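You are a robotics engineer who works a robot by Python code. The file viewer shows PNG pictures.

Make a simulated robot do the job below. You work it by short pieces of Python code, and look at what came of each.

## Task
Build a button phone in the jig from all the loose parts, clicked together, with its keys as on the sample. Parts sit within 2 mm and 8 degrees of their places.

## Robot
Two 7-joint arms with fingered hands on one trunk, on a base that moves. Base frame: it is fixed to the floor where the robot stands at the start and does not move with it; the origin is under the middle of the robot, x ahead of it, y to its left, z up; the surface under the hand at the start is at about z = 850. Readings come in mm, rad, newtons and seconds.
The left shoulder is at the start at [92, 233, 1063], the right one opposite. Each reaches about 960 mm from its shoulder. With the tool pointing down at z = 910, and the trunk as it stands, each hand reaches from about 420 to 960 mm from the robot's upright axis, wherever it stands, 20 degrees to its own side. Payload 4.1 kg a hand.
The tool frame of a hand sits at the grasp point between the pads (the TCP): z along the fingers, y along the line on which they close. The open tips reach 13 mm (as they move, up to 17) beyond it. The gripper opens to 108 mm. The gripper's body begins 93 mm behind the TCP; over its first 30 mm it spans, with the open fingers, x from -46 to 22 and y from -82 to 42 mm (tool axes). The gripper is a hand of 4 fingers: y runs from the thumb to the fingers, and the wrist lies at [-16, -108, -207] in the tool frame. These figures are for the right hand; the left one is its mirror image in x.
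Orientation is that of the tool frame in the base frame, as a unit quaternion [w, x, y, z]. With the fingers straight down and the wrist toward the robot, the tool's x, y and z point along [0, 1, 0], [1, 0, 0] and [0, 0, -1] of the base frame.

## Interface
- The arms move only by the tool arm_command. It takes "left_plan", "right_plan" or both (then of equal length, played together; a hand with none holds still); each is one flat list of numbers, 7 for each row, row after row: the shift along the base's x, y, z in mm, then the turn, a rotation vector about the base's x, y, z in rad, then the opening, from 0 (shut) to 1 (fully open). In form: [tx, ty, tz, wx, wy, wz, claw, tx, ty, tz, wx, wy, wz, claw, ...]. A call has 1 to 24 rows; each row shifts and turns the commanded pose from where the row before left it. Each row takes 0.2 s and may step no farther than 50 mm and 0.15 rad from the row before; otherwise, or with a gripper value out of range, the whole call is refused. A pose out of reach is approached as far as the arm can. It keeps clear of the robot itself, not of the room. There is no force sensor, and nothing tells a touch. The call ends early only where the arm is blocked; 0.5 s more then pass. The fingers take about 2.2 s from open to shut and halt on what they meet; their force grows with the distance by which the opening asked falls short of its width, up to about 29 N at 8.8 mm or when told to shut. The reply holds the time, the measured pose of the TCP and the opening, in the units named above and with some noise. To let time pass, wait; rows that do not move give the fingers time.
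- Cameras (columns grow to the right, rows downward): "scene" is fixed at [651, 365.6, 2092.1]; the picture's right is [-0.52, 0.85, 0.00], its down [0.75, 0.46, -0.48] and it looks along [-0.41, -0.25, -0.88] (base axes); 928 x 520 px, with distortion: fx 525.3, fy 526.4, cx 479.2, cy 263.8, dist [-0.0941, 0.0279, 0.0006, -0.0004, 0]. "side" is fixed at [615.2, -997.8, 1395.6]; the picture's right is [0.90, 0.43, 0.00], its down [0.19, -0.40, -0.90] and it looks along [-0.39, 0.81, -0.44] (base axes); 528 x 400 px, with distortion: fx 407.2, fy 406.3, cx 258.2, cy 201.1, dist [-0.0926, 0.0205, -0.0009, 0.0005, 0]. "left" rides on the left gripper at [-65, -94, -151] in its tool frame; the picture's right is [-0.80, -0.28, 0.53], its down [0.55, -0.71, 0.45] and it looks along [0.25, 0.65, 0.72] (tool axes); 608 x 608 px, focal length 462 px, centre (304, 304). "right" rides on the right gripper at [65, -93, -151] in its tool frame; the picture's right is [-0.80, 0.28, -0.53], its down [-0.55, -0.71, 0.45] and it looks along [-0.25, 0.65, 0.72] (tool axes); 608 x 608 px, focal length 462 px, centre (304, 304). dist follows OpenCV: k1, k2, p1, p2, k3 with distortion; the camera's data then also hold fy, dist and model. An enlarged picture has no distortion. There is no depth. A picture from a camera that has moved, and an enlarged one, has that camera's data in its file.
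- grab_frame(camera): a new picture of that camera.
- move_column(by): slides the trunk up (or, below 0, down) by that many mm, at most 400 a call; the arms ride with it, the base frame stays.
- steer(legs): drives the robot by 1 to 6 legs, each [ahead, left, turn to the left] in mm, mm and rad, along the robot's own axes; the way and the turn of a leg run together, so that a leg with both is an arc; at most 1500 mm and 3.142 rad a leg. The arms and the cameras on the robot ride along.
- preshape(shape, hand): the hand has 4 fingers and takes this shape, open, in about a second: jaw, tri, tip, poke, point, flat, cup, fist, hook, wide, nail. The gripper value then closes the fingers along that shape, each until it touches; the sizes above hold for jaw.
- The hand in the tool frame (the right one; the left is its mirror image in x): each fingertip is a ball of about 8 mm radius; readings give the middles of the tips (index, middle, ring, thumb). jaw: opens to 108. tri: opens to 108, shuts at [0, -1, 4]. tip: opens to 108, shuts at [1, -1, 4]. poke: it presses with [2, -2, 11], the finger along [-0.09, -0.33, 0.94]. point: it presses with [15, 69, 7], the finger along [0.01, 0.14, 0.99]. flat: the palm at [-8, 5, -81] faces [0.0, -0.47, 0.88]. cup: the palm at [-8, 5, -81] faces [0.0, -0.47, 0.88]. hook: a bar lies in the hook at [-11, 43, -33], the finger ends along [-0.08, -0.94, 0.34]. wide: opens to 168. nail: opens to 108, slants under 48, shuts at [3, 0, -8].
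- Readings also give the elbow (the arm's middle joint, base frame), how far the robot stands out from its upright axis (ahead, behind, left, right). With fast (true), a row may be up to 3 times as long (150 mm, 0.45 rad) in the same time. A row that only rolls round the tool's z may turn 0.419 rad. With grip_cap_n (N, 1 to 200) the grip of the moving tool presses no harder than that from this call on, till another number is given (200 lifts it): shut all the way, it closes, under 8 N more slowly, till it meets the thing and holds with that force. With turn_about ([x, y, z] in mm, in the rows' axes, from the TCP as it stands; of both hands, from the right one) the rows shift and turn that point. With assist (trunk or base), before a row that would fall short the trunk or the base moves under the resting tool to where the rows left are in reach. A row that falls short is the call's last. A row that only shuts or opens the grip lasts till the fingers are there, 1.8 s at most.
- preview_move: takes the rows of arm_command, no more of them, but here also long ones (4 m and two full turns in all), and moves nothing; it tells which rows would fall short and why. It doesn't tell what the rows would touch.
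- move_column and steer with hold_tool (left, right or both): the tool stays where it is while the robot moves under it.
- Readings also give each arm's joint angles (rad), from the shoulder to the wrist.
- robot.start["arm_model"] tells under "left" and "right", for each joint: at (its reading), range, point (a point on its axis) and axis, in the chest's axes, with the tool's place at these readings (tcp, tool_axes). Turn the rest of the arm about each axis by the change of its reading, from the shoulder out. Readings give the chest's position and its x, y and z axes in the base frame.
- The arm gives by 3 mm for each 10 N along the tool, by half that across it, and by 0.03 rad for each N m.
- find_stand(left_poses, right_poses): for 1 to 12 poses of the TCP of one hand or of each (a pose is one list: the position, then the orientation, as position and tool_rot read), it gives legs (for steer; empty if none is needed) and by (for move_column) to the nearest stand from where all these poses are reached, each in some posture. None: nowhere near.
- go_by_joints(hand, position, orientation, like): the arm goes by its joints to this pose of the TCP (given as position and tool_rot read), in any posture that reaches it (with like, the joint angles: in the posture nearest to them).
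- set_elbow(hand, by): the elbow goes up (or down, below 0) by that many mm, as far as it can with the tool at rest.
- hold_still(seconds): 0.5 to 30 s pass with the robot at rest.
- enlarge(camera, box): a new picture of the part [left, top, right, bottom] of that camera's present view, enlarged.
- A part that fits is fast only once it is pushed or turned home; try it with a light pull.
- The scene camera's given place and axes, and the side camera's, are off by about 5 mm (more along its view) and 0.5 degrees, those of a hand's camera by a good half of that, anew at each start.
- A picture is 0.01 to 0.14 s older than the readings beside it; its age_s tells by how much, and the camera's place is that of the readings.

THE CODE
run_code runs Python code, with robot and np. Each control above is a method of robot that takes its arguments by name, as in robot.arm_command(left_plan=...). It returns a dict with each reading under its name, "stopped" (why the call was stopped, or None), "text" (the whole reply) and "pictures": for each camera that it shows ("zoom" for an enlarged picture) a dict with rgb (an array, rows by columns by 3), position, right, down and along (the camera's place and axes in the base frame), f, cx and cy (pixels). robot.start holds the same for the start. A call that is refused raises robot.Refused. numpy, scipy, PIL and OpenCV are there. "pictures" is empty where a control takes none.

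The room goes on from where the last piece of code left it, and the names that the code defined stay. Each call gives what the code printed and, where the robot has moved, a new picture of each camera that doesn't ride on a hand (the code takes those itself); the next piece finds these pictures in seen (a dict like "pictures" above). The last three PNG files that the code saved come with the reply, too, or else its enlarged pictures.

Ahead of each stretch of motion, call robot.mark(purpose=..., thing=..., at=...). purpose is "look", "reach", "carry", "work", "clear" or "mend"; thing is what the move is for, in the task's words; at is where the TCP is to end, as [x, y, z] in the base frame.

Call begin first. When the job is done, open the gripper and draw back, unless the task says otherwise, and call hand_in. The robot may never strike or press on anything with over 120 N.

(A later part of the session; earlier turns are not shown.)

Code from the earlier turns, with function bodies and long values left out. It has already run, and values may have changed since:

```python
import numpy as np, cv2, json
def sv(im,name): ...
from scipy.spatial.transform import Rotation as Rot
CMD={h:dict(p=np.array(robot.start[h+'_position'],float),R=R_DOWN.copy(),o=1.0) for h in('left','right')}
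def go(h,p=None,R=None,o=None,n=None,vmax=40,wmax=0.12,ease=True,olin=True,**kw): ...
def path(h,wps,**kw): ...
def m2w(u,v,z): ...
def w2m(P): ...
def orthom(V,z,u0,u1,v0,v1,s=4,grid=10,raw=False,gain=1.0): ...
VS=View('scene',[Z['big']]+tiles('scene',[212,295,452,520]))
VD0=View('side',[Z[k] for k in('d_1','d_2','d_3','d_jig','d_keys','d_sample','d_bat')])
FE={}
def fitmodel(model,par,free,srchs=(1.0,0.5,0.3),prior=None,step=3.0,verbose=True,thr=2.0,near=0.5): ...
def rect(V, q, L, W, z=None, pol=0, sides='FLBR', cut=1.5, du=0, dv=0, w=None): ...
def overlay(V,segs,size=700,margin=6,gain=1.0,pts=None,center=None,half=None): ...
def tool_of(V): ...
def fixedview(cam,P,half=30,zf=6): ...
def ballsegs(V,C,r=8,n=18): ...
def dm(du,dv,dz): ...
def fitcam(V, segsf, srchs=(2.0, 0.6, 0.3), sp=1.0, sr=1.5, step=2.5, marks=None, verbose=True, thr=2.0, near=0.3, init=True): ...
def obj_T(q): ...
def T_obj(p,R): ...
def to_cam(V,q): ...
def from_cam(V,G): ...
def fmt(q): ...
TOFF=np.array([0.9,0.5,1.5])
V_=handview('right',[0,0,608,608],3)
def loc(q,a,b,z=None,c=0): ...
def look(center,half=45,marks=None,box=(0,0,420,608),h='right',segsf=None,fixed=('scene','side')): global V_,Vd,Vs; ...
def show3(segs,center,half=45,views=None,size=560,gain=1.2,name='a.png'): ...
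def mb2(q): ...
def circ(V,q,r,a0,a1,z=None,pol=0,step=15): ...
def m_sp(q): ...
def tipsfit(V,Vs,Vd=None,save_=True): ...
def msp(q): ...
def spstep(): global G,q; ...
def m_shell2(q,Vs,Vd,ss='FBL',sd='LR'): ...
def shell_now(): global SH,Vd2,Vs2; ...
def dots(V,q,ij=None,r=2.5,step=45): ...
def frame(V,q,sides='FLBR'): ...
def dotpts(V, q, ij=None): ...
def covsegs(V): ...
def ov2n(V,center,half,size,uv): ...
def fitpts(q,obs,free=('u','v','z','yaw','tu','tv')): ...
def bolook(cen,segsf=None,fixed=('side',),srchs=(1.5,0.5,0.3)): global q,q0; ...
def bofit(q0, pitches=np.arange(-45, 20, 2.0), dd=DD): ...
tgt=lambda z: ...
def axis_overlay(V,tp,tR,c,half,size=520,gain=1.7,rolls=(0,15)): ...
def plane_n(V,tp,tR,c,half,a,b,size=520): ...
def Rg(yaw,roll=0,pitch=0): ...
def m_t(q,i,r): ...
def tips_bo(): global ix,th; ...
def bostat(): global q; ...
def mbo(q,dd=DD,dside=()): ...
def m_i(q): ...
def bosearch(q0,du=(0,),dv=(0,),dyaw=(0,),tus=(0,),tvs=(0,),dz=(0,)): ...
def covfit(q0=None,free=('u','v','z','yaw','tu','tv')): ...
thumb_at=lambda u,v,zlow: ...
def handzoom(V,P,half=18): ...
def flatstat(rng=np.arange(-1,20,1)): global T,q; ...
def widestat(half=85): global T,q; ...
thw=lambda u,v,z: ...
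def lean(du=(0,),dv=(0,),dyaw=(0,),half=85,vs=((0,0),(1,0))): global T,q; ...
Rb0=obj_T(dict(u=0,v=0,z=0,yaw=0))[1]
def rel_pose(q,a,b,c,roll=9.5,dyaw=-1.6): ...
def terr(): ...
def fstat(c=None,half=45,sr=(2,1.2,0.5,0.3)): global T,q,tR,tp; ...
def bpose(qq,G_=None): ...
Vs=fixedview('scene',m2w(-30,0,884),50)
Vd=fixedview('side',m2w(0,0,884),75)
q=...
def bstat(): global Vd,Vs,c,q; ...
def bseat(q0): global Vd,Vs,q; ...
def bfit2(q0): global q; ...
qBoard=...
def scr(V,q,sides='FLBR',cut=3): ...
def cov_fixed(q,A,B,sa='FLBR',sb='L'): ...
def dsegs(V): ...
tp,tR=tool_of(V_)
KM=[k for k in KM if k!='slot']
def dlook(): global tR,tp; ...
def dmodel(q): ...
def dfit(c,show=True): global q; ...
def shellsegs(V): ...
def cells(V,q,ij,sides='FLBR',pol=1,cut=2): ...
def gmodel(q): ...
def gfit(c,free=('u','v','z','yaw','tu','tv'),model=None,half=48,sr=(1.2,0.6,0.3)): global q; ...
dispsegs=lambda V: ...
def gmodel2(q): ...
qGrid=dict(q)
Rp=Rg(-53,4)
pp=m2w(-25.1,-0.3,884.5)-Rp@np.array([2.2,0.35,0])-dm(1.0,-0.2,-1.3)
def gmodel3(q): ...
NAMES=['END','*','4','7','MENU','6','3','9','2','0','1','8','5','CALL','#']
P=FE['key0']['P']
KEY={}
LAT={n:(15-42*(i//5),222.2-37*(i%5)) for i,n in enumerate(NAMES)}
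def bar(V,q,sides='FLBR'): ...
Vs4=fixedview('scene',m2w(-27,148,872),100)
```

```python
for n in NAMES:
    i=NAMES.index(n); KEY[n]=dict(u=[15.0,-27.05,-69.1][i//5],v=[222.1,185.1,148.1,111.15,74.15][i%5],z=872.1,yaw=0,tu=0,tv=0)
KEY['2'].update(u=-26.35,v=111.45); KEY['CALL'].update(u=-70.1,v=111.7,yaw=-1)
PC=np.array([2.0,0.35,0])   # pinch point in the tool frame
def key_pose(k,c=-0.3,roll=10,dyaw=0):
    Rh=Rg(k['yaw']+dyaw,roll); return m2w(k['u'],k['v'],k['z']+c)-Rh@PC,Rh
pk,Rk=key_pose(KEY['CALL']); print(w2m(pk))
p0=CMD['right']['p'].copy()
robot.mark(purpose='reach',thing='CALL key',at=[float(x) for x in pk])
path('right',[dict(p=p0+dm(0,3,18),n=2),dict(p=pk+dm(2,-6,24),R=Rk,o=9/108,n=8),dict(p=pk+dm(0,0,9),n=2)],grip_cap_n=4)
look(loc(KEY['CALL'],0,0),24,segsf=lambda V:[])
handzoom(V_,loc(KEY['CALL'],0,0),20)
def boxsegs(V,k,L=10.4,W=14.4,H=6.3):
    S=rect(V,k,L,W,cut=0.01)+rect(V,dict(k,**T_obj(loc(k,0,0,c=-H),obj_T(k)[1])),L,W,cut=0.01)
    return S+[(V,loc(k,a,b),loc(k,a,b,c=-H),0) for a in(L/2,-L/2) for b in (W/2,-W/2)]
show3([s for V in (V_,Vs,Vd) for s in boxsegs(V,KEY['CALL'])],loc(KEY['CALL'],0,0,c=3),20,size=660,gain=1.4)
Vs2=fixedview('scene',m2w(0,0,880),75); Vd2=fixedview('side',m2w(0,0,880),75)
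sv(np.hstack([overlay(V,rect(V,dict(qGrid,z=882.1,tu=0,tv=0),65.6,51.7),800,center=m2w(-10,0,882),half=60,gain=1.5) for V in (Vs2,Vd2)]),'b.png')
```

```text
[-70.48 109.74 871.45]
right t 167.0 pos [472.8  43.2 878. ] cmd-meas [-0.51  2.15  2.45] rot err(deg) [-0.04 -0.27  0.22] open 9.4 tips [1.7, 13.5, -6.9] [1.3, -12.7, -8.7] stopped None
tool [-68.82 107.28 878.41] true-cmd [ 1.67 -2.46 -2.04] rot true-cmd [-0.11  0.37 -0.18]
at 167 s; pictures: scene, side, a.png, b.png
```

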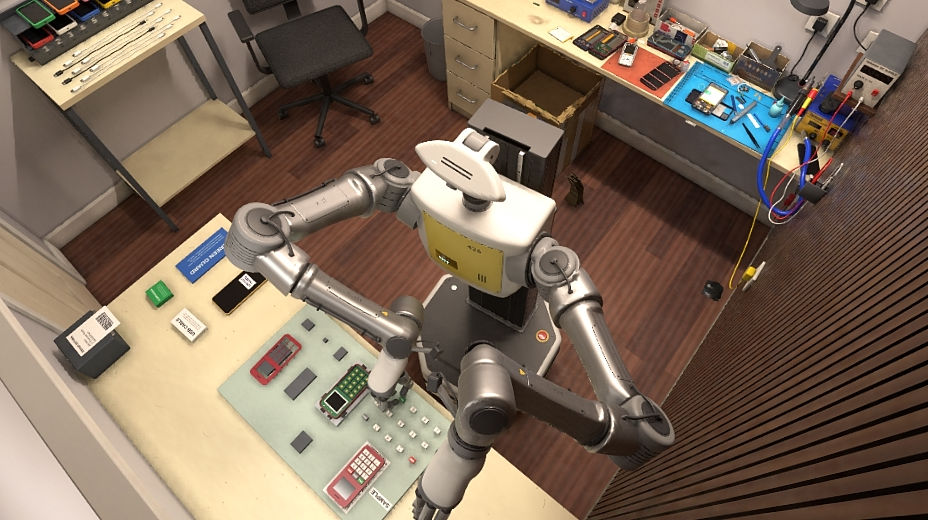

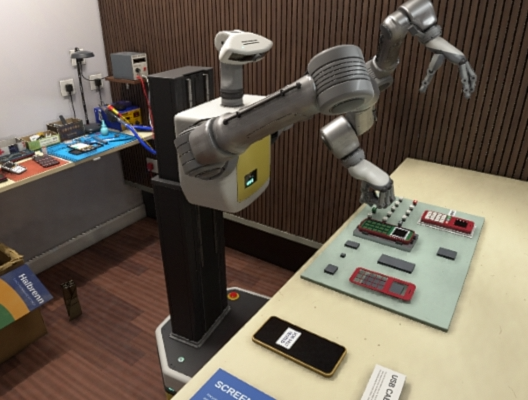

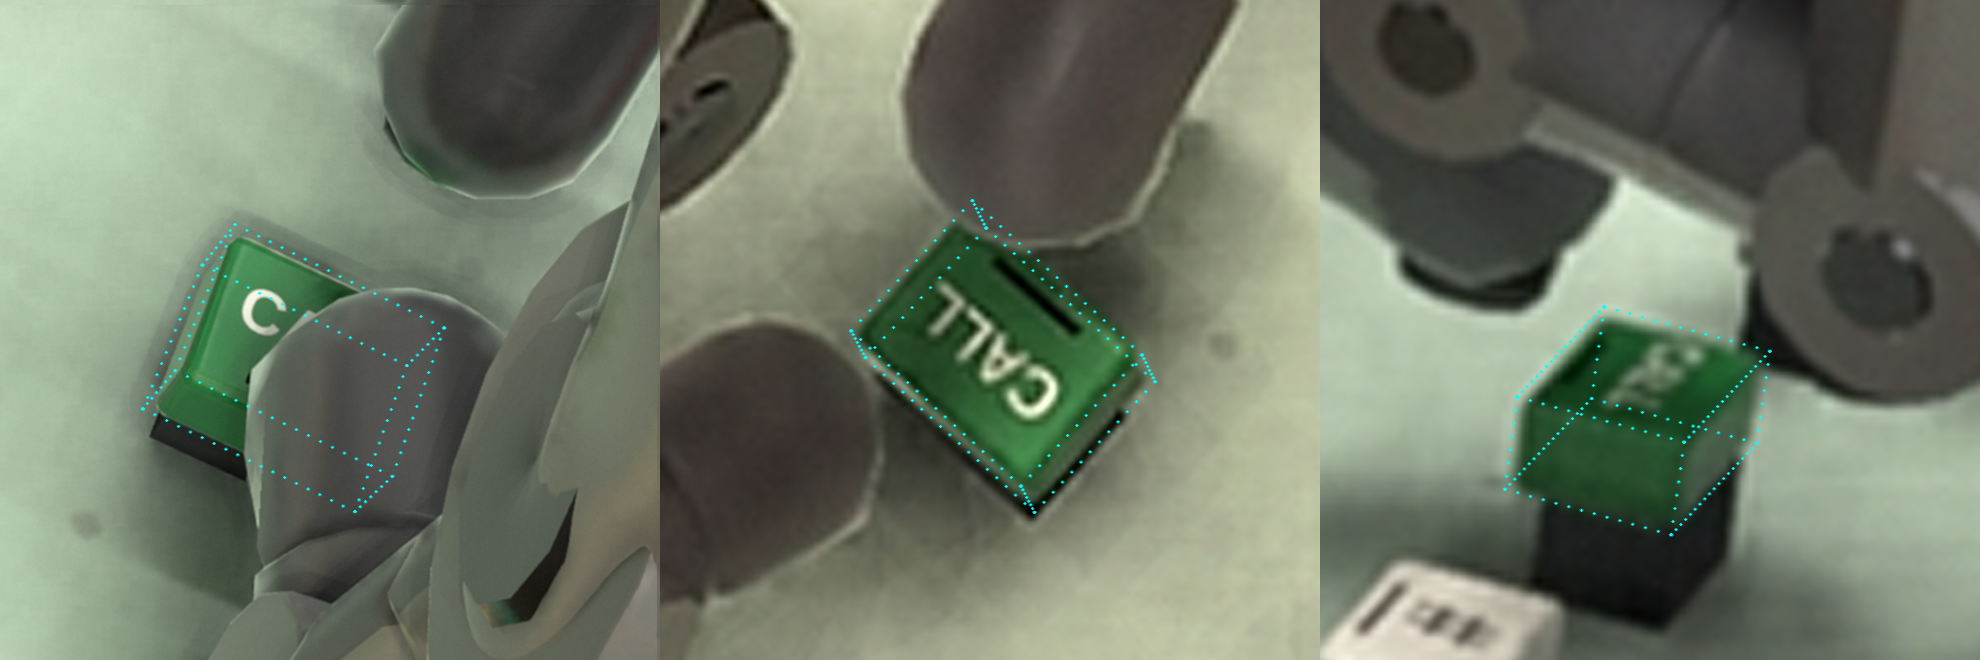

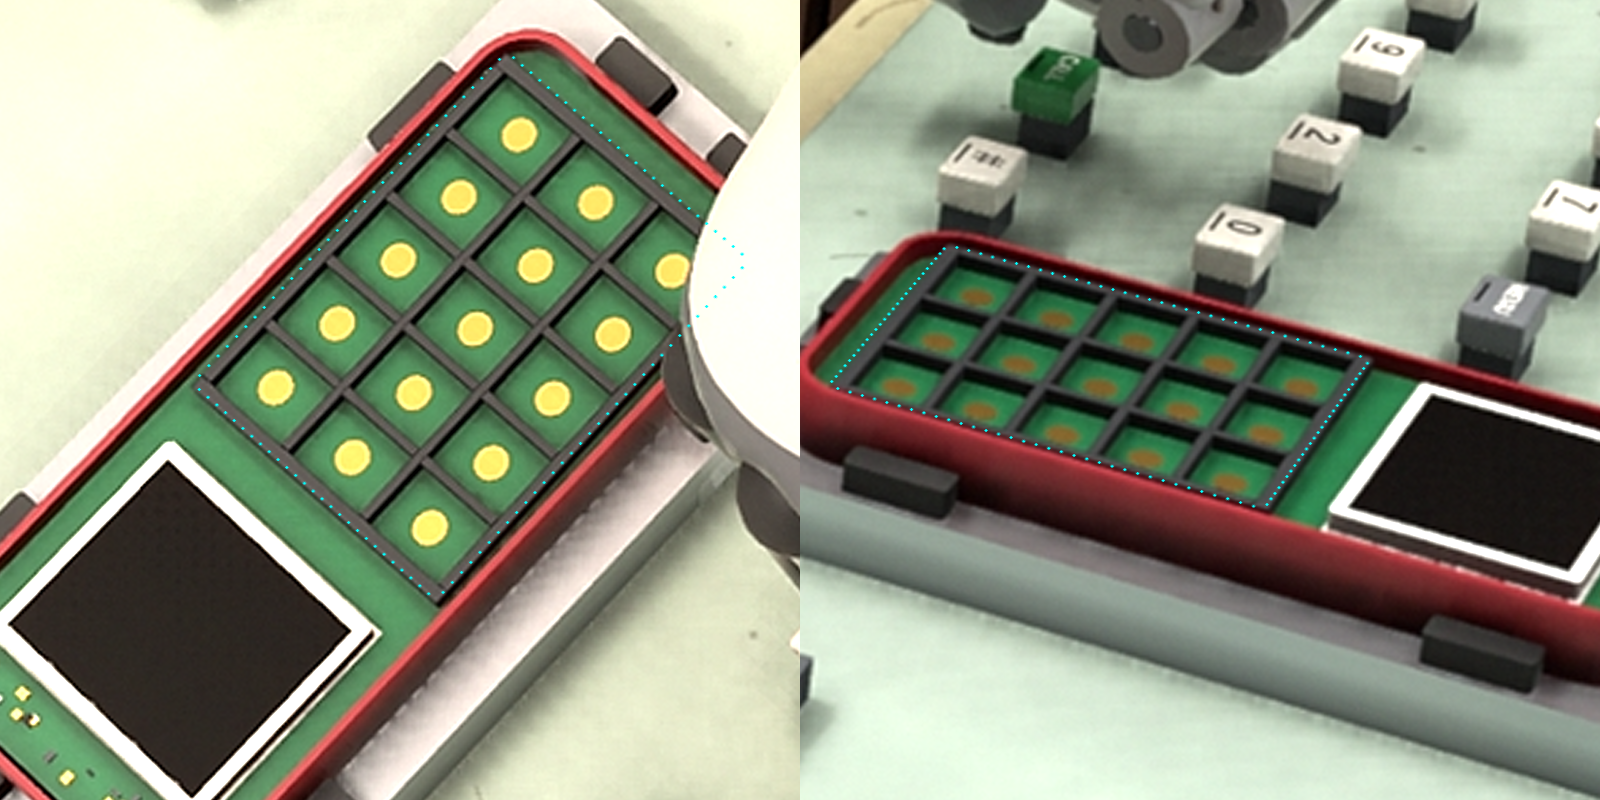

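```python
wg=(-.7,1.4,-.7)
ALL=[(i,j) for i in range(5) for j in range(3)]
def gridfixed(q,A,B,ij=ALL): return [s+(wg,) for s in cells(A,q,[x for x in ij if x!=(4,0)],sides='FL')+cells(B,q,ij,sides='FR')]
qq=fitmodel(lambda q:gridfixed(q,Vs2,Vd2),dict(qGrid,z=882.1,tu=0,tv=0,yaw=0,v=0,u=-25),['u','v','z','yaw'],srchs=(1.0,0.6,0.3),step=1.5,verbose=False); print('grid',fmt(qq))
qq2=fitmodel(lambda q:gridfixed(q,Vs2,Vd2),qq,['u','v','z','yaw','tu','tv'],srchs=(0.6,0.3),step=1.5,verbose=False); print('grid',fmt(qq2))
qB=fitmodel(lambda q:dots(Vs2,q,r=2.62,step=30)+dots(Vd2,q,r=2.62,step=30)[:0],dict(qBoard,z=879.6,tu=0,tv=0),['u','v','yaw'],srchs=(1.0,0.6,0.3),step=1.5,verbose=False); print('board',fmt(qB))
shell_now()
fitcam(V_,lambda V:[],marks=KM,srchs=(3,1),verbose=True)
for n in ('2','9','7','4'): handzoom(V_,loc(KEY[n],0,0),14)
sv(np.hstack([overlay(V_,boxsegs(V_,dict(KEY[n],z=871.8),10.0,14.0,6.0),480,center=loc(KEY[n],0,0,c=-3),half=12) for n in ('2','9','7','4')]),'a.png')
```

```text
grid u -24.89 v -0.20 z 881.96 yaw 0.85 tu 0.00 tv 0.00
grid u -24.89 v -0.21 z 881.93 yaw 0.88 tu 0.18 tv -0.05
board u 0.16 v -0.03 z 879.60 yaw 0.08 tu 0.00 tv 0.00
{'u': 0.23, 'v': -0.1, 'yaw': 0.07} | edges 11:-0.03/0.04 - 10:-0.04/0.02 9:0.02/0.01 35:0.06/0.01 30:-0.01/0.01 30:0.05/0.01
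true-read [ 0.81 -0.54  0.41 -2.86  1.68  0.81] tool(m) [-68.79 107.27 878.41] | edges  | marks mat3:0.17 mat13:0.09 mat14:0.10 mat15:0.10 keyEND:0.09 key*:0.07 key4:0.07 key7:0.09 key6:0.07 key3:0.06 key9:0.06 key8:0.03 key5:0.05 tab0:0.11 tab2:0.29
at 167 s; pictures: a.png
```

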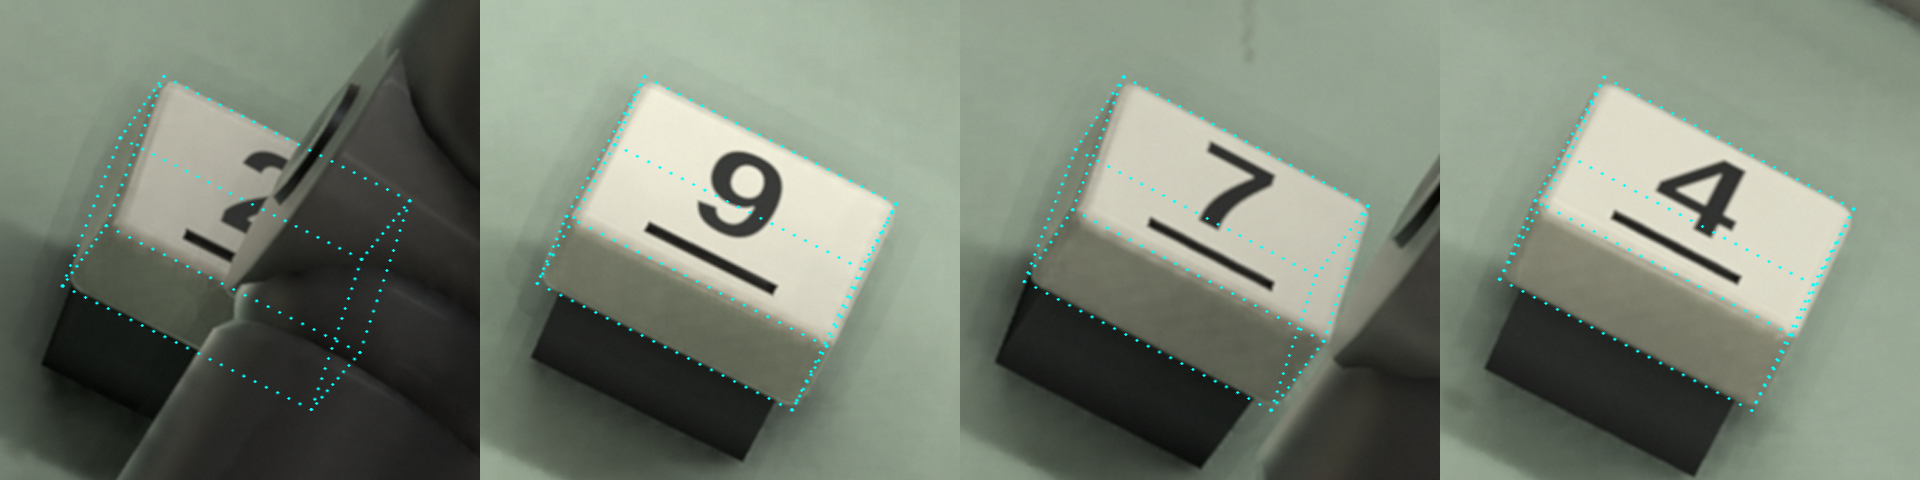

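```python
qGrid=dict(qq)
for n in NAMES: KEY[n]['z']=871.8
def boxsegs(V,k,L=10.0,W=14.0,H=6.0):
    S=rect(V,k,L,W,cut=0.01)+rect(V,dict(k,**T_obj(loc(k,0,0,c=-H),obj_T(k)[1])),L,W,cut=0.01)
    return S+[(V,loc(k,a,b),loc(k,a,b,c=-H),0) for a in(L/2,-L/2) for b in (W/2,-W/2)]
pk,Rk=key_pose(KEY['CALL']); e=terr()
go('right',p=pk-e,n=2)
KM=[k for k in KM if k!='keyCALL']
def klook(P,segsf=lambda V:[]):
    global tp,tR
    look(P,24,segsf=segsf); handzoom(V_,P,20); tp,tR=tool_of(V_)
klook(loc(KEY['CALL'],0,0)); print('target',w2m(pk))
T=(V_.tips+TOFF)@tR.T+tp; print([w2m(t) for t in T[[0,3]]])
show3([s for V in (V_,Vs,Vd) for s in boxsegs(V,KEY['CALL'])+ballsegs(V,T[0],7.3)+ballsegs(V,T[3],8.4)],loc(KEY['CALL'],0,0,c=3),20,size=660,gain=1.4)
```

```text
right t 167.7 pos [471.2  46.2 871.2] cmd-meas [-0.22  1.83  2.  ] rot err(deg) [-0.04 -0.27  0.22] open 9.4 tips [1.7, 13.5, -6.9] [1.3, -12.7, -8.7] stopped None
tool [-71.35 109.63 871.59] true-cmd [ 0.83 -2.57 -1.61] rot true-cmd [-0.1   0.31 -0.24]
target [-70.48 109.74 871.15]
[array([-57.28, 110.96, 877.29]), array([-83.48, 110.82, 879.12])]
at 168 s; pictures: scene, side, a.png
```

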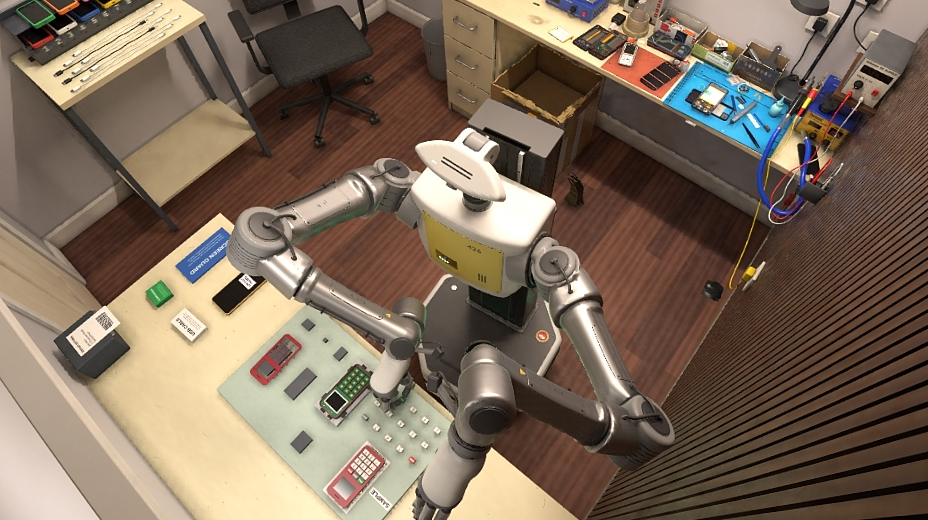

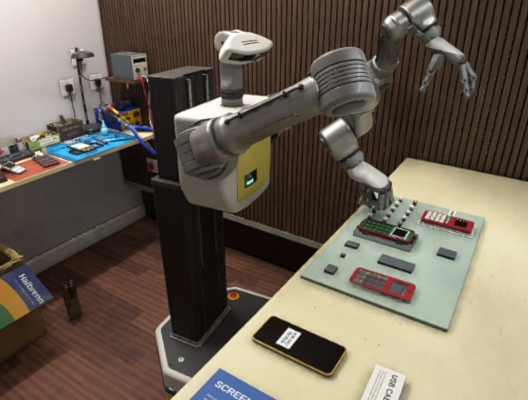

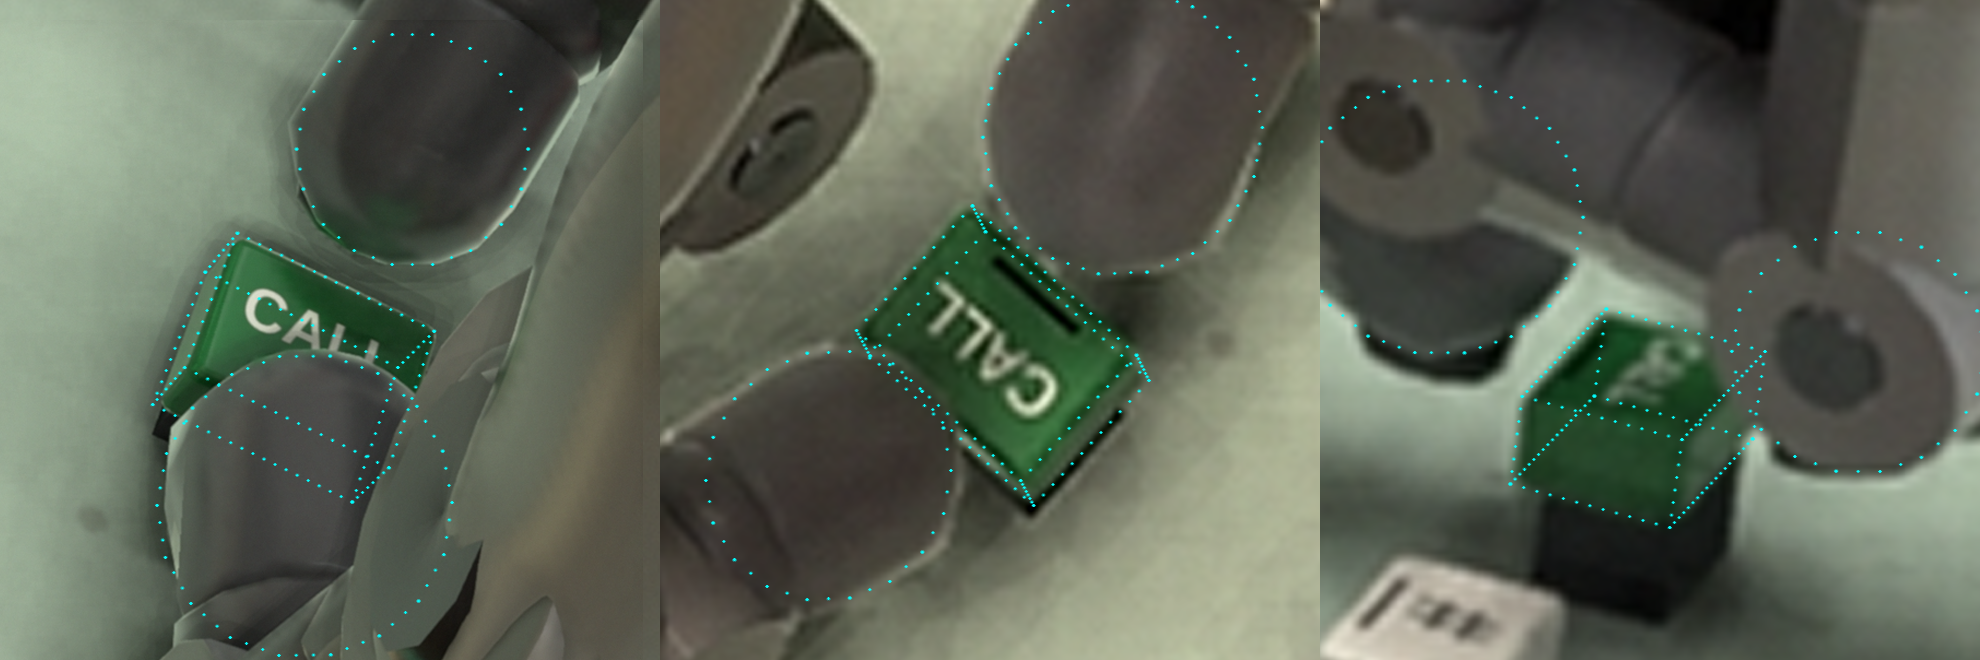

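```python
p0=CMD['right']['p'].copy()
path('right',[dict(p=p0+dm(0.2,0.2,-0.5),n=1),dict(o=0,n=1,olin=False),dict(n=1)],grip_cap_n=4)
robot.mark(purpose='carry',thing='CALL key',at=[float(x) for x in m2w(0,15,887)])
path('right',[dict(p=p0+dm(0.2,0.2,8),n=2)])
k=dict(KEY['CALL'],z=879.8)
klook(loc(k,0,0))
T=(V_.tips+TOFF)@tR.T+tp; print([w2m(t) for t in T[[0,3]]])
show3([s for V in (V_,Vs,Vd) for s in boxsegs(V,k)+ballsegs(V,T[0],7.3)+ballsegs(V,T[3],8.4)],loc(k,0,0,c=0),16,size=660,gain=1.8)
```

```text
right t 169.0 pos [472.7  46.3 871.5] cmd-meas [-1.5  1.9  1.2] rot err(deg) [-0.04 -0.27  0.22] open 0.7 tips [2.6, 9.9, -6.8] [2.1, -10.0, -8.5] stopped None
right t 169.9 pos [472.5  45.6 879.7] cmd-meas [-1.3  2.6  1.5] rot err(deg) [ 0.05 -0.19  0.23] open 0.8 tips [3.0, 10.1, -6.0] [2.1, -10.0, -8.5] stopped None
tool [-70.73 109.83 880.04] true-cmd [ 1.25 -2.57 -1.16] rot true-cmd [-0.09  0.28 -0.23]
[array([-60.05, 112.67, 885.09]), array([-80.16, 111.79, 887.49])]
at 170 s; pictures: scene, side, a.png
```

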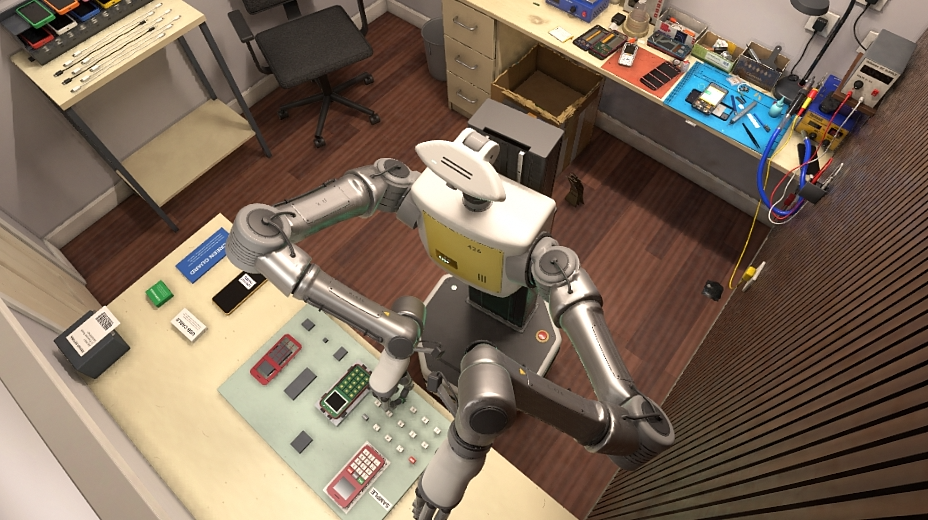

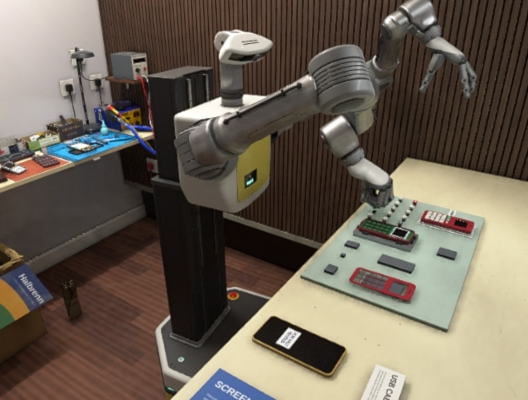

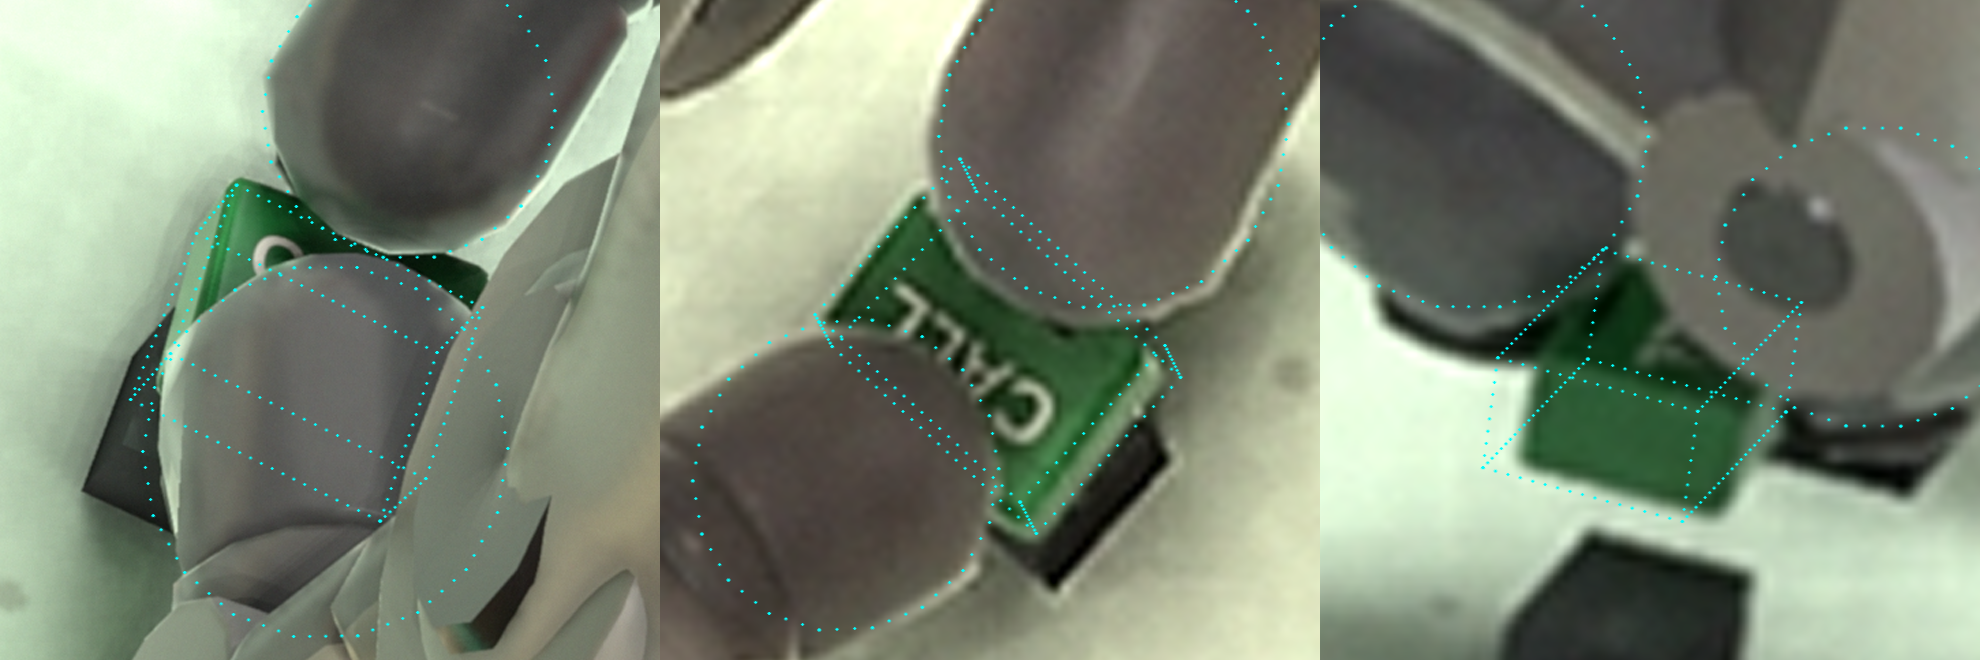

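```python
from scipy.ndimage import map_coordinates
from scipy.optimize import minimize
def key_edges(step=0.6,r=0.5,L=10.,W=14.,H=6.):
    h=np.array([L/2,W/2,H/2]); out=[]
    for ax in range(3):
        a1,a2=[a for a in range(3) if a!=ax]
        for s1 in(1,-1):
            for s2 in(1,-1):
                for t in np.arange(-h[ax]+r+0.3,h[ax]-r-0.29,step):
                    p=np.zeros(3); p[ax]=t; p[a1]=s1*(h[a1]-r); p[a2]=s2*(h[a2]-r); p[2]-=H/2
                    out.append(np.r_[p,np.eye(3)[ax],s1*np.eye(3)[a1],s2*np.eye(3)[a2]])
    return np.array(out)
KE=key_edges()
def kpts(V,k,r=0.5):
    p,R=obj_T(k); P=KE[:,:3]@R.T+p; t=KE[:,3:6]@R.T; n1=KE[:,6:9]@R.T; n2=KE[:,9:12]@R.T
    d=V.p-P; d/=np.linalg.norm(d,axis=1)[:,None]; v1=(n1*d).sum(1); v2=(n2*d).sum(1)
    m=np.cross(d,t); m/=np.linalg.norm(m,axis=1)[:,None]+1e-9; m*=np.sign((m*(n1+n2)).sum(1))[:,None]
    sil=(v1>0)^(v2>0); cre=(v1>0.12)&(v2>0.12)
    Q=P+r*np.where(sil[:,None],m,(n1+n2)/2**.5)
    return Q,t,sil,cre
def occl(V,Q,caps):
    d=V.p-Q; d/=np.linalg.norm(d,axis=1)[:,None]; o=np.zeros(len(Q),bool)
    for C,rad in caps:
        w=C-Q; s=(w*d).sum(1); o|=(s>-2)&(np.linalg.norm(w-s[:,None]*d,axis=1)<rad)
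    return o
class Patch:
    def __init__(s,V,P,half=13,res=0.08):
        s.V=V; s.dep=((P-V.p)@V.R)[2]; s.c=V.norm(P); s.st=res/s.dep; s.n=int(half/res); s.res=res
        g=np.arange(-s.n,s.n+1)*s.st; s.im=V.sample(np.stack(np.meshgrid(s.c[0]+g,s.c[1]+g),-1)).astype(np.float32); s.g={}
    def px(s,Q): return (s.V.norm(Q)-s.c)/s.st+s.n
    def grad(s,sig):
        if sig not in s.g:
            b=cv2.GaussianBlur(np.sqrt(np.clip(s.im,0,255)+6),(0,0),sig/s.res); s.g[sig]=np.concatenate([cv2.Sobel(b,-1,1,0)/8,cv2.Sobel(b,-1,0,1)/8],-1)*(sig/s.res)*2.5
        return s.g[sig]
    def score(s,Q,t,sig):
        a=s.px(Q); b=s.px(Q+0.5*t)-a; b/=np.linalg.norm(b,axis=1)[:,None]+1e-9; G=s.grad(sig)
        a=np.clip(a,0,2*s.n-1.01); i=a.astype(int); f=a-i; fx,fy=f[:,:1],f[:,1:]
        g=G[i[:,1],i[:,0]]*(1-fx)*(1-fy)+G[i[:,1],i[:,0]+1]*fx*(1-fy)+G[i[:,1]+1,i[:,0]]*(1-fx)*fy+G[i[:,1]+1,i[:,0]+1]*fx*fy
        gn=np.linalg.norm(g[:,:3]*b[:,1:]-g[:,3:]*b[:,:1],axis=1); gt=np.linalg.norm(g[:,:3]*b[:,:1]+g[:,3:]*b[:,1:],axis=1)
        return np.sqrt(np.maximum(gn-0.7*gt,0)+0.05)
BI=np.array([3.6,10.5,-5.0]); BT=np.array([2.6,-9.3,-7.0])
def finger_caps(tp,tR,bi=None,bt=None):
    bi=BI if bi is None else bi; bt=BT if bt is None else bt
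    return [(tp+tR@(bi+s*np.array([-0.1,0.85,-0.5])),8.0) for s in(0,4,8,12)]+[(tp+tR@(bt+s*np.array([-0.3,-0.8,-0.5])),9.1) for s in(0,4,8,12)]
KK=('u','v','z','yaw','tu','tv')
def keyfit(k0,caps,sig0=(0.8,0.8,0.6,4,3,6),views=None,n=600,extra=None,seed=0,pw=0.3):
    views=views or (V_,Vs,Vd); PT=[Patch(V,loc(k0,0,0,c=-3)) for V in views]; rng=np.random.default_rng(seed)
    x0=np.array([k0[a] for a in KK]); sig0=np.array(sig0,float)
    mk=lambda x:dict(k0,**dict(zip(KK,map(float,x))))
    def masks(k):
        M=[]
        for V in views:
            Q,t,sil,cre=kpts(V,k); m=(sil|cre)&~occl(V,Q,caps)
            if V.cam=='side': m&=KE[:,2]<-1.6
            if V.cam=='right': m&=KE[:,1]>-5
            if extra: m&=extra(V,Q)
            M.append(m*np.where(sil,1,0.5))
        return M
    def sc(x,M,sig):
        k=mk(x); s=0
        for pt,m in zip(PT,M):
            Q,t,_,_=kpts(pt.V,k); i=m>0
            if i.any(): s+=(pt.score(Q[i],t[i],sig)*m[i]).sum()
        return s-pw*(((x-x0)/sig0)**2).sum()
    x=x0.copy(); S=sig0.copy()
    for it,sig in enumerate((0.4,0.3,0.2,0.2)):
        M=masks(mk(x)); X=x+rng.normal(size=(n if it<2 else n//3,6))*S; X[0]=x; s=np.array([sc(a,M,sig) for a in X]); o=np.argsort(-s)[:12]
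        x=X[o[:5]].mean(0); S=np.maximum(X[o].std(0),sig0*0.12)
    for sig in (0.2,0.12):
        M=masks(mk(x)); u=np.array([1,1,1,7,10,8.]); r=minimize(lambda y:-sc(x+y*u,M,sig),np.zeros(6),method='Nelder-Mead',options=dict(initial_simplex=np.vstack([np.zeros(6),np.eye(6)*0.15]),xatol=0.01,fatol=0.01,maxfev=500)); x=x+r.x*u
    k=mk(x); M=masks(k); k['score']=-r.fun/sum(m.sum() for m in M); k['n']=[int((m>0).sum()) for m in M]
    ims=[]
    for pt,m in zip(PT,M):
        im=cv2.resize(np.clip((pt.im/255)**0.75*255*1.25,0,255).astype(np.uint8),(520,520),interpolation=cv2.INTER_CUBIC); Q=kpts(pt.V,k)[0][m>0]
        for a in (pt.px(Q)+.5)*520/(2*pt.n+1)-.5: cv2.circle(im,tuple(int(round(z*16)) for z in a),18,(255,0,255),-1,cv2.LINE_AA,4)
        ims.append(im)
    k['im']=np.hstack(ims); return k
import time; t0=time.time()
caps=finger_caps(tp,tR)
res=[keyfit(dict(k,u=-69.5,yaw=5,tv=-5),caps,seed=s) for s in range(3)]
for r in res: print(fmt(r),round(r['score'],3),r['n'])
print(time.time()-t0)
sv(max(res,key=lambda r:r['score'])['im'],'a.png')
```

```text
code147:74: RuntimeWarning: invalid value encountered in power
  im=cv2.resize(np.clip((pt.im/255)**0.75*255*1.25,0,255).astype(np.uint8),(520,520),interpolation=cv2.INTER_CUBIC); Q=kpts(pt.V,k)[0][m>0]
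code147:74: RuntimeWarning: invalid value encountered in cast
  im=cv2.resize(np.clip((pt.im/255)**0.75*255*1.25,0,255).astype(np.uint8),(520,520),interpolation=cv2.INTER_CUBIC); Q=kpts(pt.V,k)[0][m>0]
u -68.70 v 111.56 z 879.29 yaw 4.60 tu -4.19 tv -13.09 1.374 [18, 37, 51]
u -68.87 v 111.89 z 880.21 yaw 4.35 tu -1.67 tv 0.33 1.294 [39, 54, 46]
u -68.89 v 111.88 z 880.20 yaw 4.31 tu -1.51 tv 0.37 1.303 [39, 54, 46]
17.893738985061646
at 170 s; pictures: a.png
```

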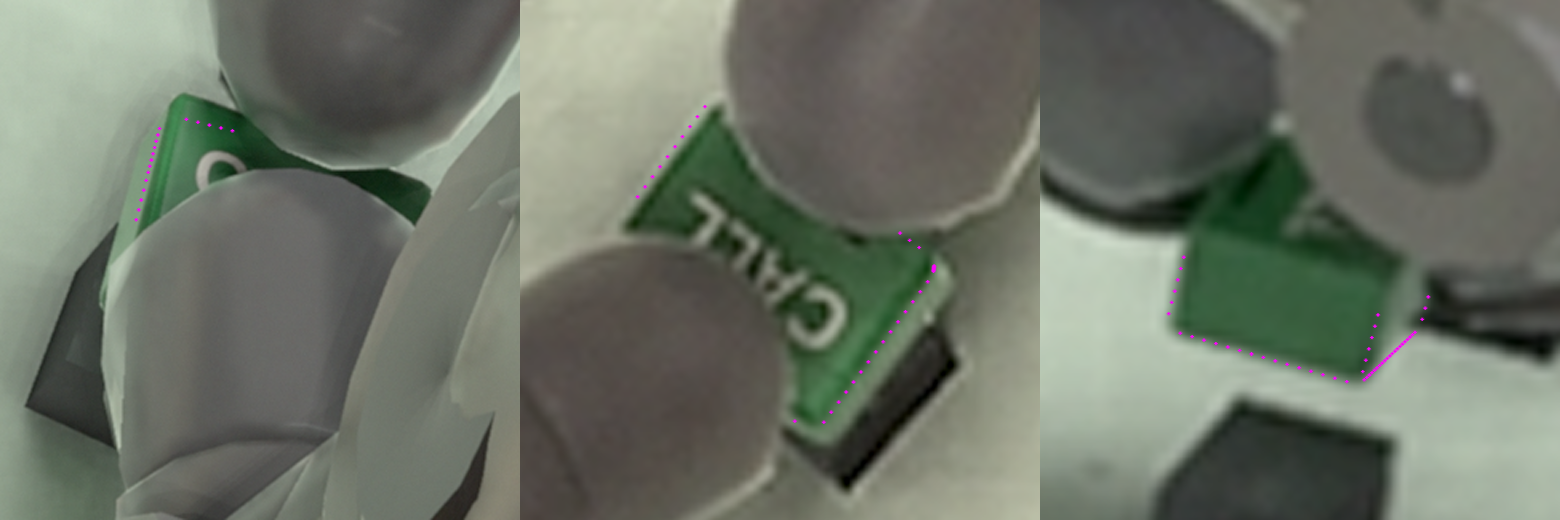

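```python
import warnings; warnings.filterwarnings('ignore')
k=res[2]; sv(k['im'],'a.png')
def relprint(k):
    p,R=obj_T(k); print('key in tool',tR.T@(p-tp),'hand rel (yaw, roll, pitch)',Rot.from_matrix((R@Rb0.T@Rg(0)).T@tR).as_euler('yxz',degrees=True)[[2,0,1]]*[-1,1,1])
relprint(k)
```

```text
key in tool [2.09 1.8  0.19] hand rel (yaw, roll, pitch) [-5.54  9.64 -1.28]
at 170 s; pictures: a.png
```

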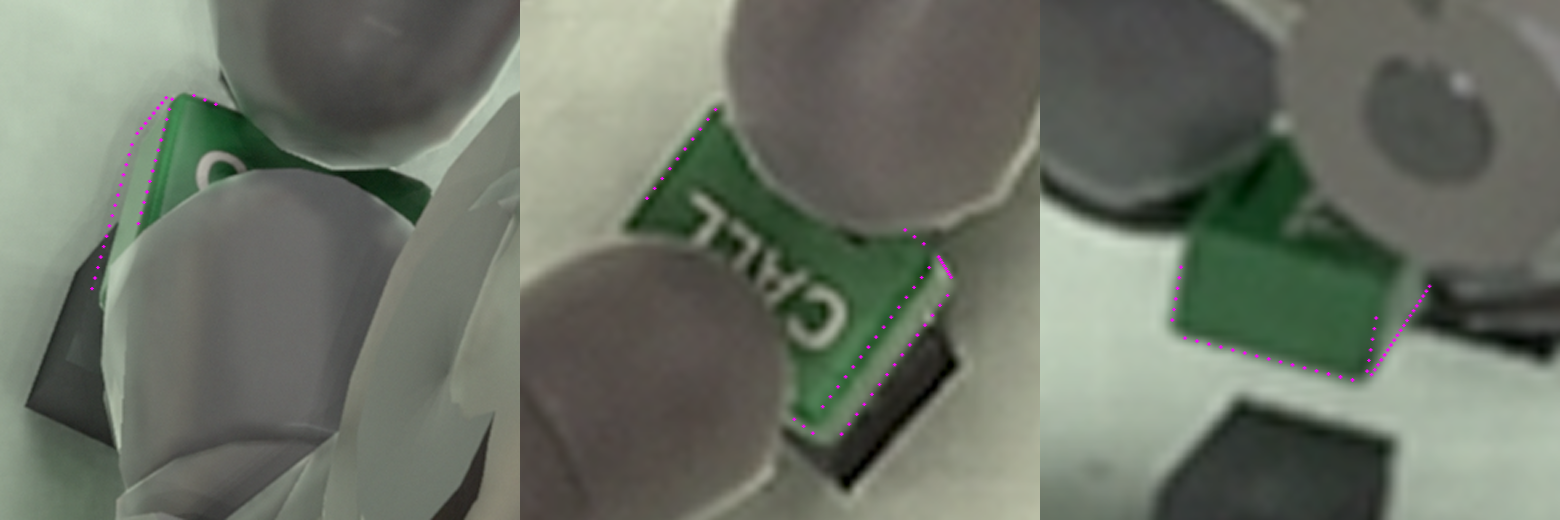

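```python
LAY=[['CALL','MENU','END'],['1','2','3'],['4','5','6'],['7','8','9'],['*','0','#']]
CELL={LAY[i][j]:(i,j) for i in range(5) for j in range(3)}
def cell_c(n): i,j=CELL[n]; return w2m(loc(qGrid,25.2-12.6*i,16.6*(1-j)))
def dot_c(n): i,j=CELL[n]; return w2m(loc(qB,0.24-12.6*i,16.6*(1-j)))
def goal(n,z):
    c=0.7*cell_c(n)+0.3*dot_c(n); return dict(u=c[0],v=c[1],z=z,yaw=0.65,tu=0,tv=0)
for n in ('CALL','END','*','#'): print(n,cell_c(n),dot_c(n))
G=to_cam(V_,k)
g=goal('CALL',890.0)
w1=bpose(dict(k,u=k['u']+6,v=k['v']-8,z=896)); w2=bpose(dict(g,u=g['u']-3,v=g['v']+4,z=897)); w3=bpose(g)
path('right',[dict(w1,n=1,ease=False),dict(w2,n=5),dict(w3,n=2)])
def phonesegs(V): return dispsegs(V)
klook(loc(g,0,0),phonesegs)
c=dict(k,**from_cam(V_,G)); print('rigid',fmt(c))
k2=keyfit(c,finger_caps(tp,tR),sig0=(0.4,0.4,0.4,2,2,3)); print(fmt(k2),k2['score'],k2['n']); relprint(k2)
sv(k2['im'],'a.png')
show3([s for V in (V_,Vs,Vd) for s in cells(V,qGrid,[(0,0),(0,1),(1,0),(1,1)])],loc(g,0,0,c=-4),22,size=600,gain=1.6,name='b.png')
```

```text
CALL [  0.06  16.78 881.96] [  0.38  16.57 879.6 ]
END [  0.55 -16.42 881.96] [  0.42 -16.63 879.6 ]
* [-50.33  16.03 881.96] [-50.02  16.5  879.6 ]
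# [-49.84 -17.17 881.96] [-49.98 -16.7  879.6 ]
right t 172.0 pos [525.1 -58.5 889.4] cmd-meas [0.46 2.64 1.56] rot err(deg) [0.13 0.11 0.  ] open 0.8 tips [3.0, 10.1, -6.0] [2.1, -10.0, -8.5] stopped None
tool [ -1.95  14.43 888.43] true-cmd [ 1.1  -2.92 -2.53] rot true-cmd [-0.21 -0.18 -0.01]
rigid u 0.01 v 16.37 z 888.65 yaw 0.88 tu 0.48 tv -0.08
u -0.05 v 16.12 z 889.50 yaw 4.29 tu -0.54 tv -1.42 0.9195026921803275 [32, 53, 43]
key in tool [ 1.98  1.79 -0.69] hand rel (yaw, roll, pitch) [-9.01 11.09 -2.08]
at 172 s; pictures: scene, side, a.png, b.png
```

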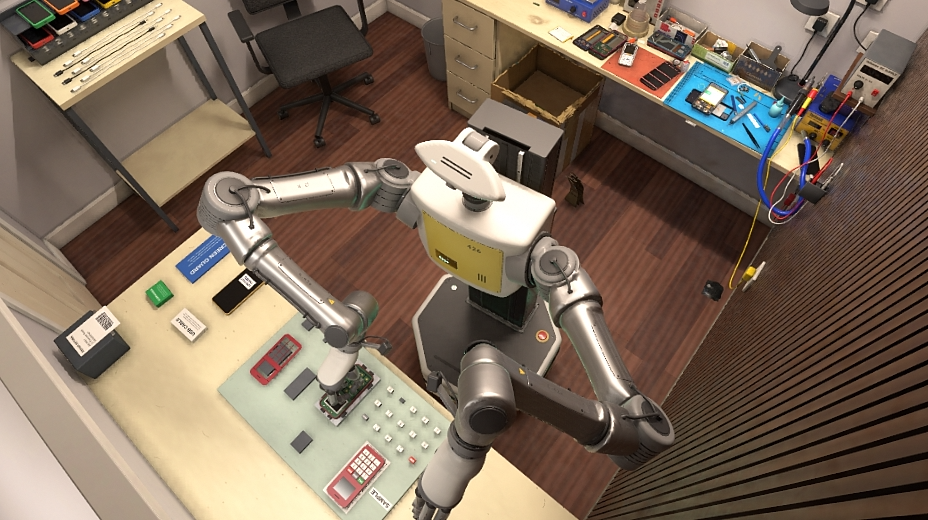

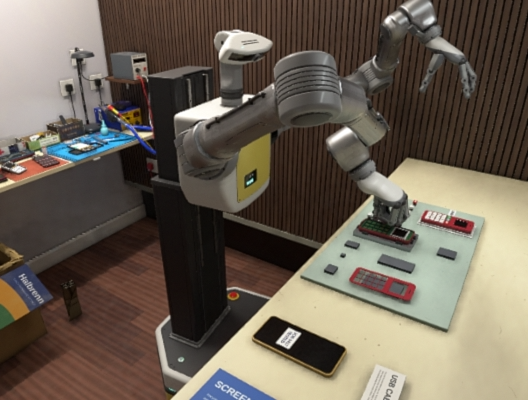

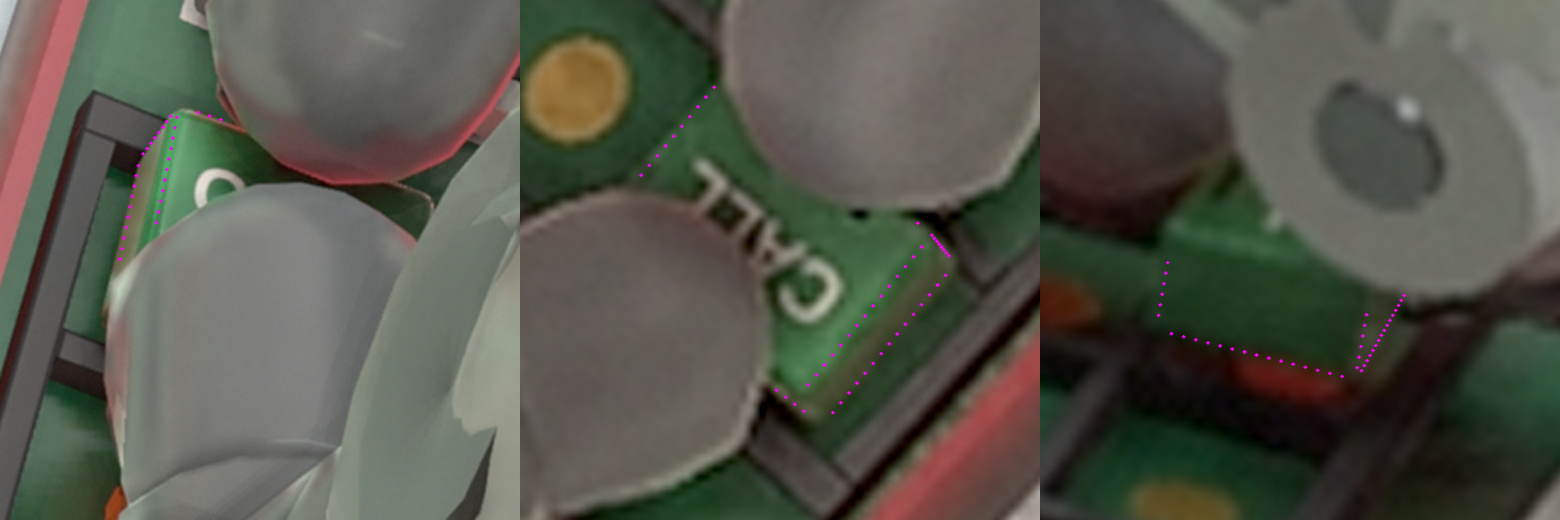

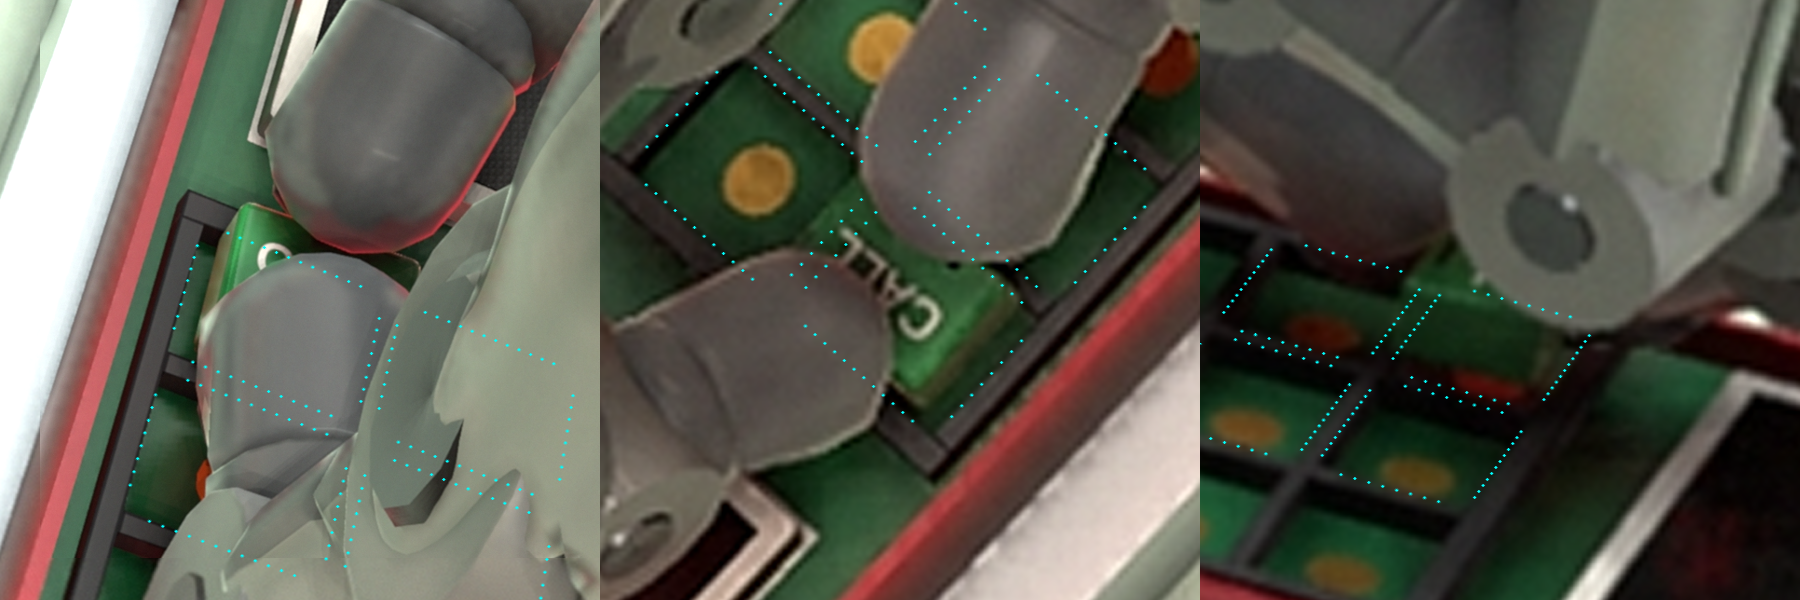

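```python
k=k2; G=to_cam(V_,k); Vprev=V_
w=bpose(goal('CALL',888.7)); path('right',[dict(w,n=1)])
def kstat(n,sig0=(0.4,0.4,0.4,2,2,3)):
    global k,c
    g=goal(n,888); klook(loc(g,0,0),phonesegs)
    c=dict(k,**from_cam(V_,G)); print('rigid',fmt(c))
    k=keyfit(c,finger_caps(tp,tR),sig0=sig0); print('fit  ',fmt(k),round(k['score'],2),k['n']); relprint(k)
    b=w2m(loc(k,0,0,c=-6)); print('bottom - cell',b-cell_c(n))
    sv(k['im'],'a.png')
kstat('CALL')
P=V_.p+V_.R@G[0]
sv(np.hstack([overlay(V,[],600,center=V.p+V.R@G[0],half=13,gain=1.5) for V in (Vprev,V_)]),'b.png')
```

```text
right t 172.5 pos [526.6 -56.6 888.5] cmd-meas [-0.82  1.46  1.6 ] rot err(deg) [-0.02 -0.05 -0.03] open 0.8 tips [3.0, 10.1, -6.0] [2.1, -10.0, -8.5] stopped None
tool [ -2.14  16.21 887.76] true-cmd [ 0.81 -1.89 -2.35] rot true-cmd [-0.06 -0.09  0.09]
rigid u -0.14 v 17.75 z 888.88 yaw 0.75 tu -0.09 tv 0.15
fit   u -0.15 v 17.85 z 888.81 yaw 2.04 tu -2.37 tv -2.94 0.99 [32, 54, 43]
key in tool [ 2.06  1.77 -0.6 ] hand rel (yaw, roll, pitch) [-10.52  14.55  -3.77]
bottom - cell [-0.44  0.76  0.86]
at 173 s; pictures: scene, side, a.png, b.png
```

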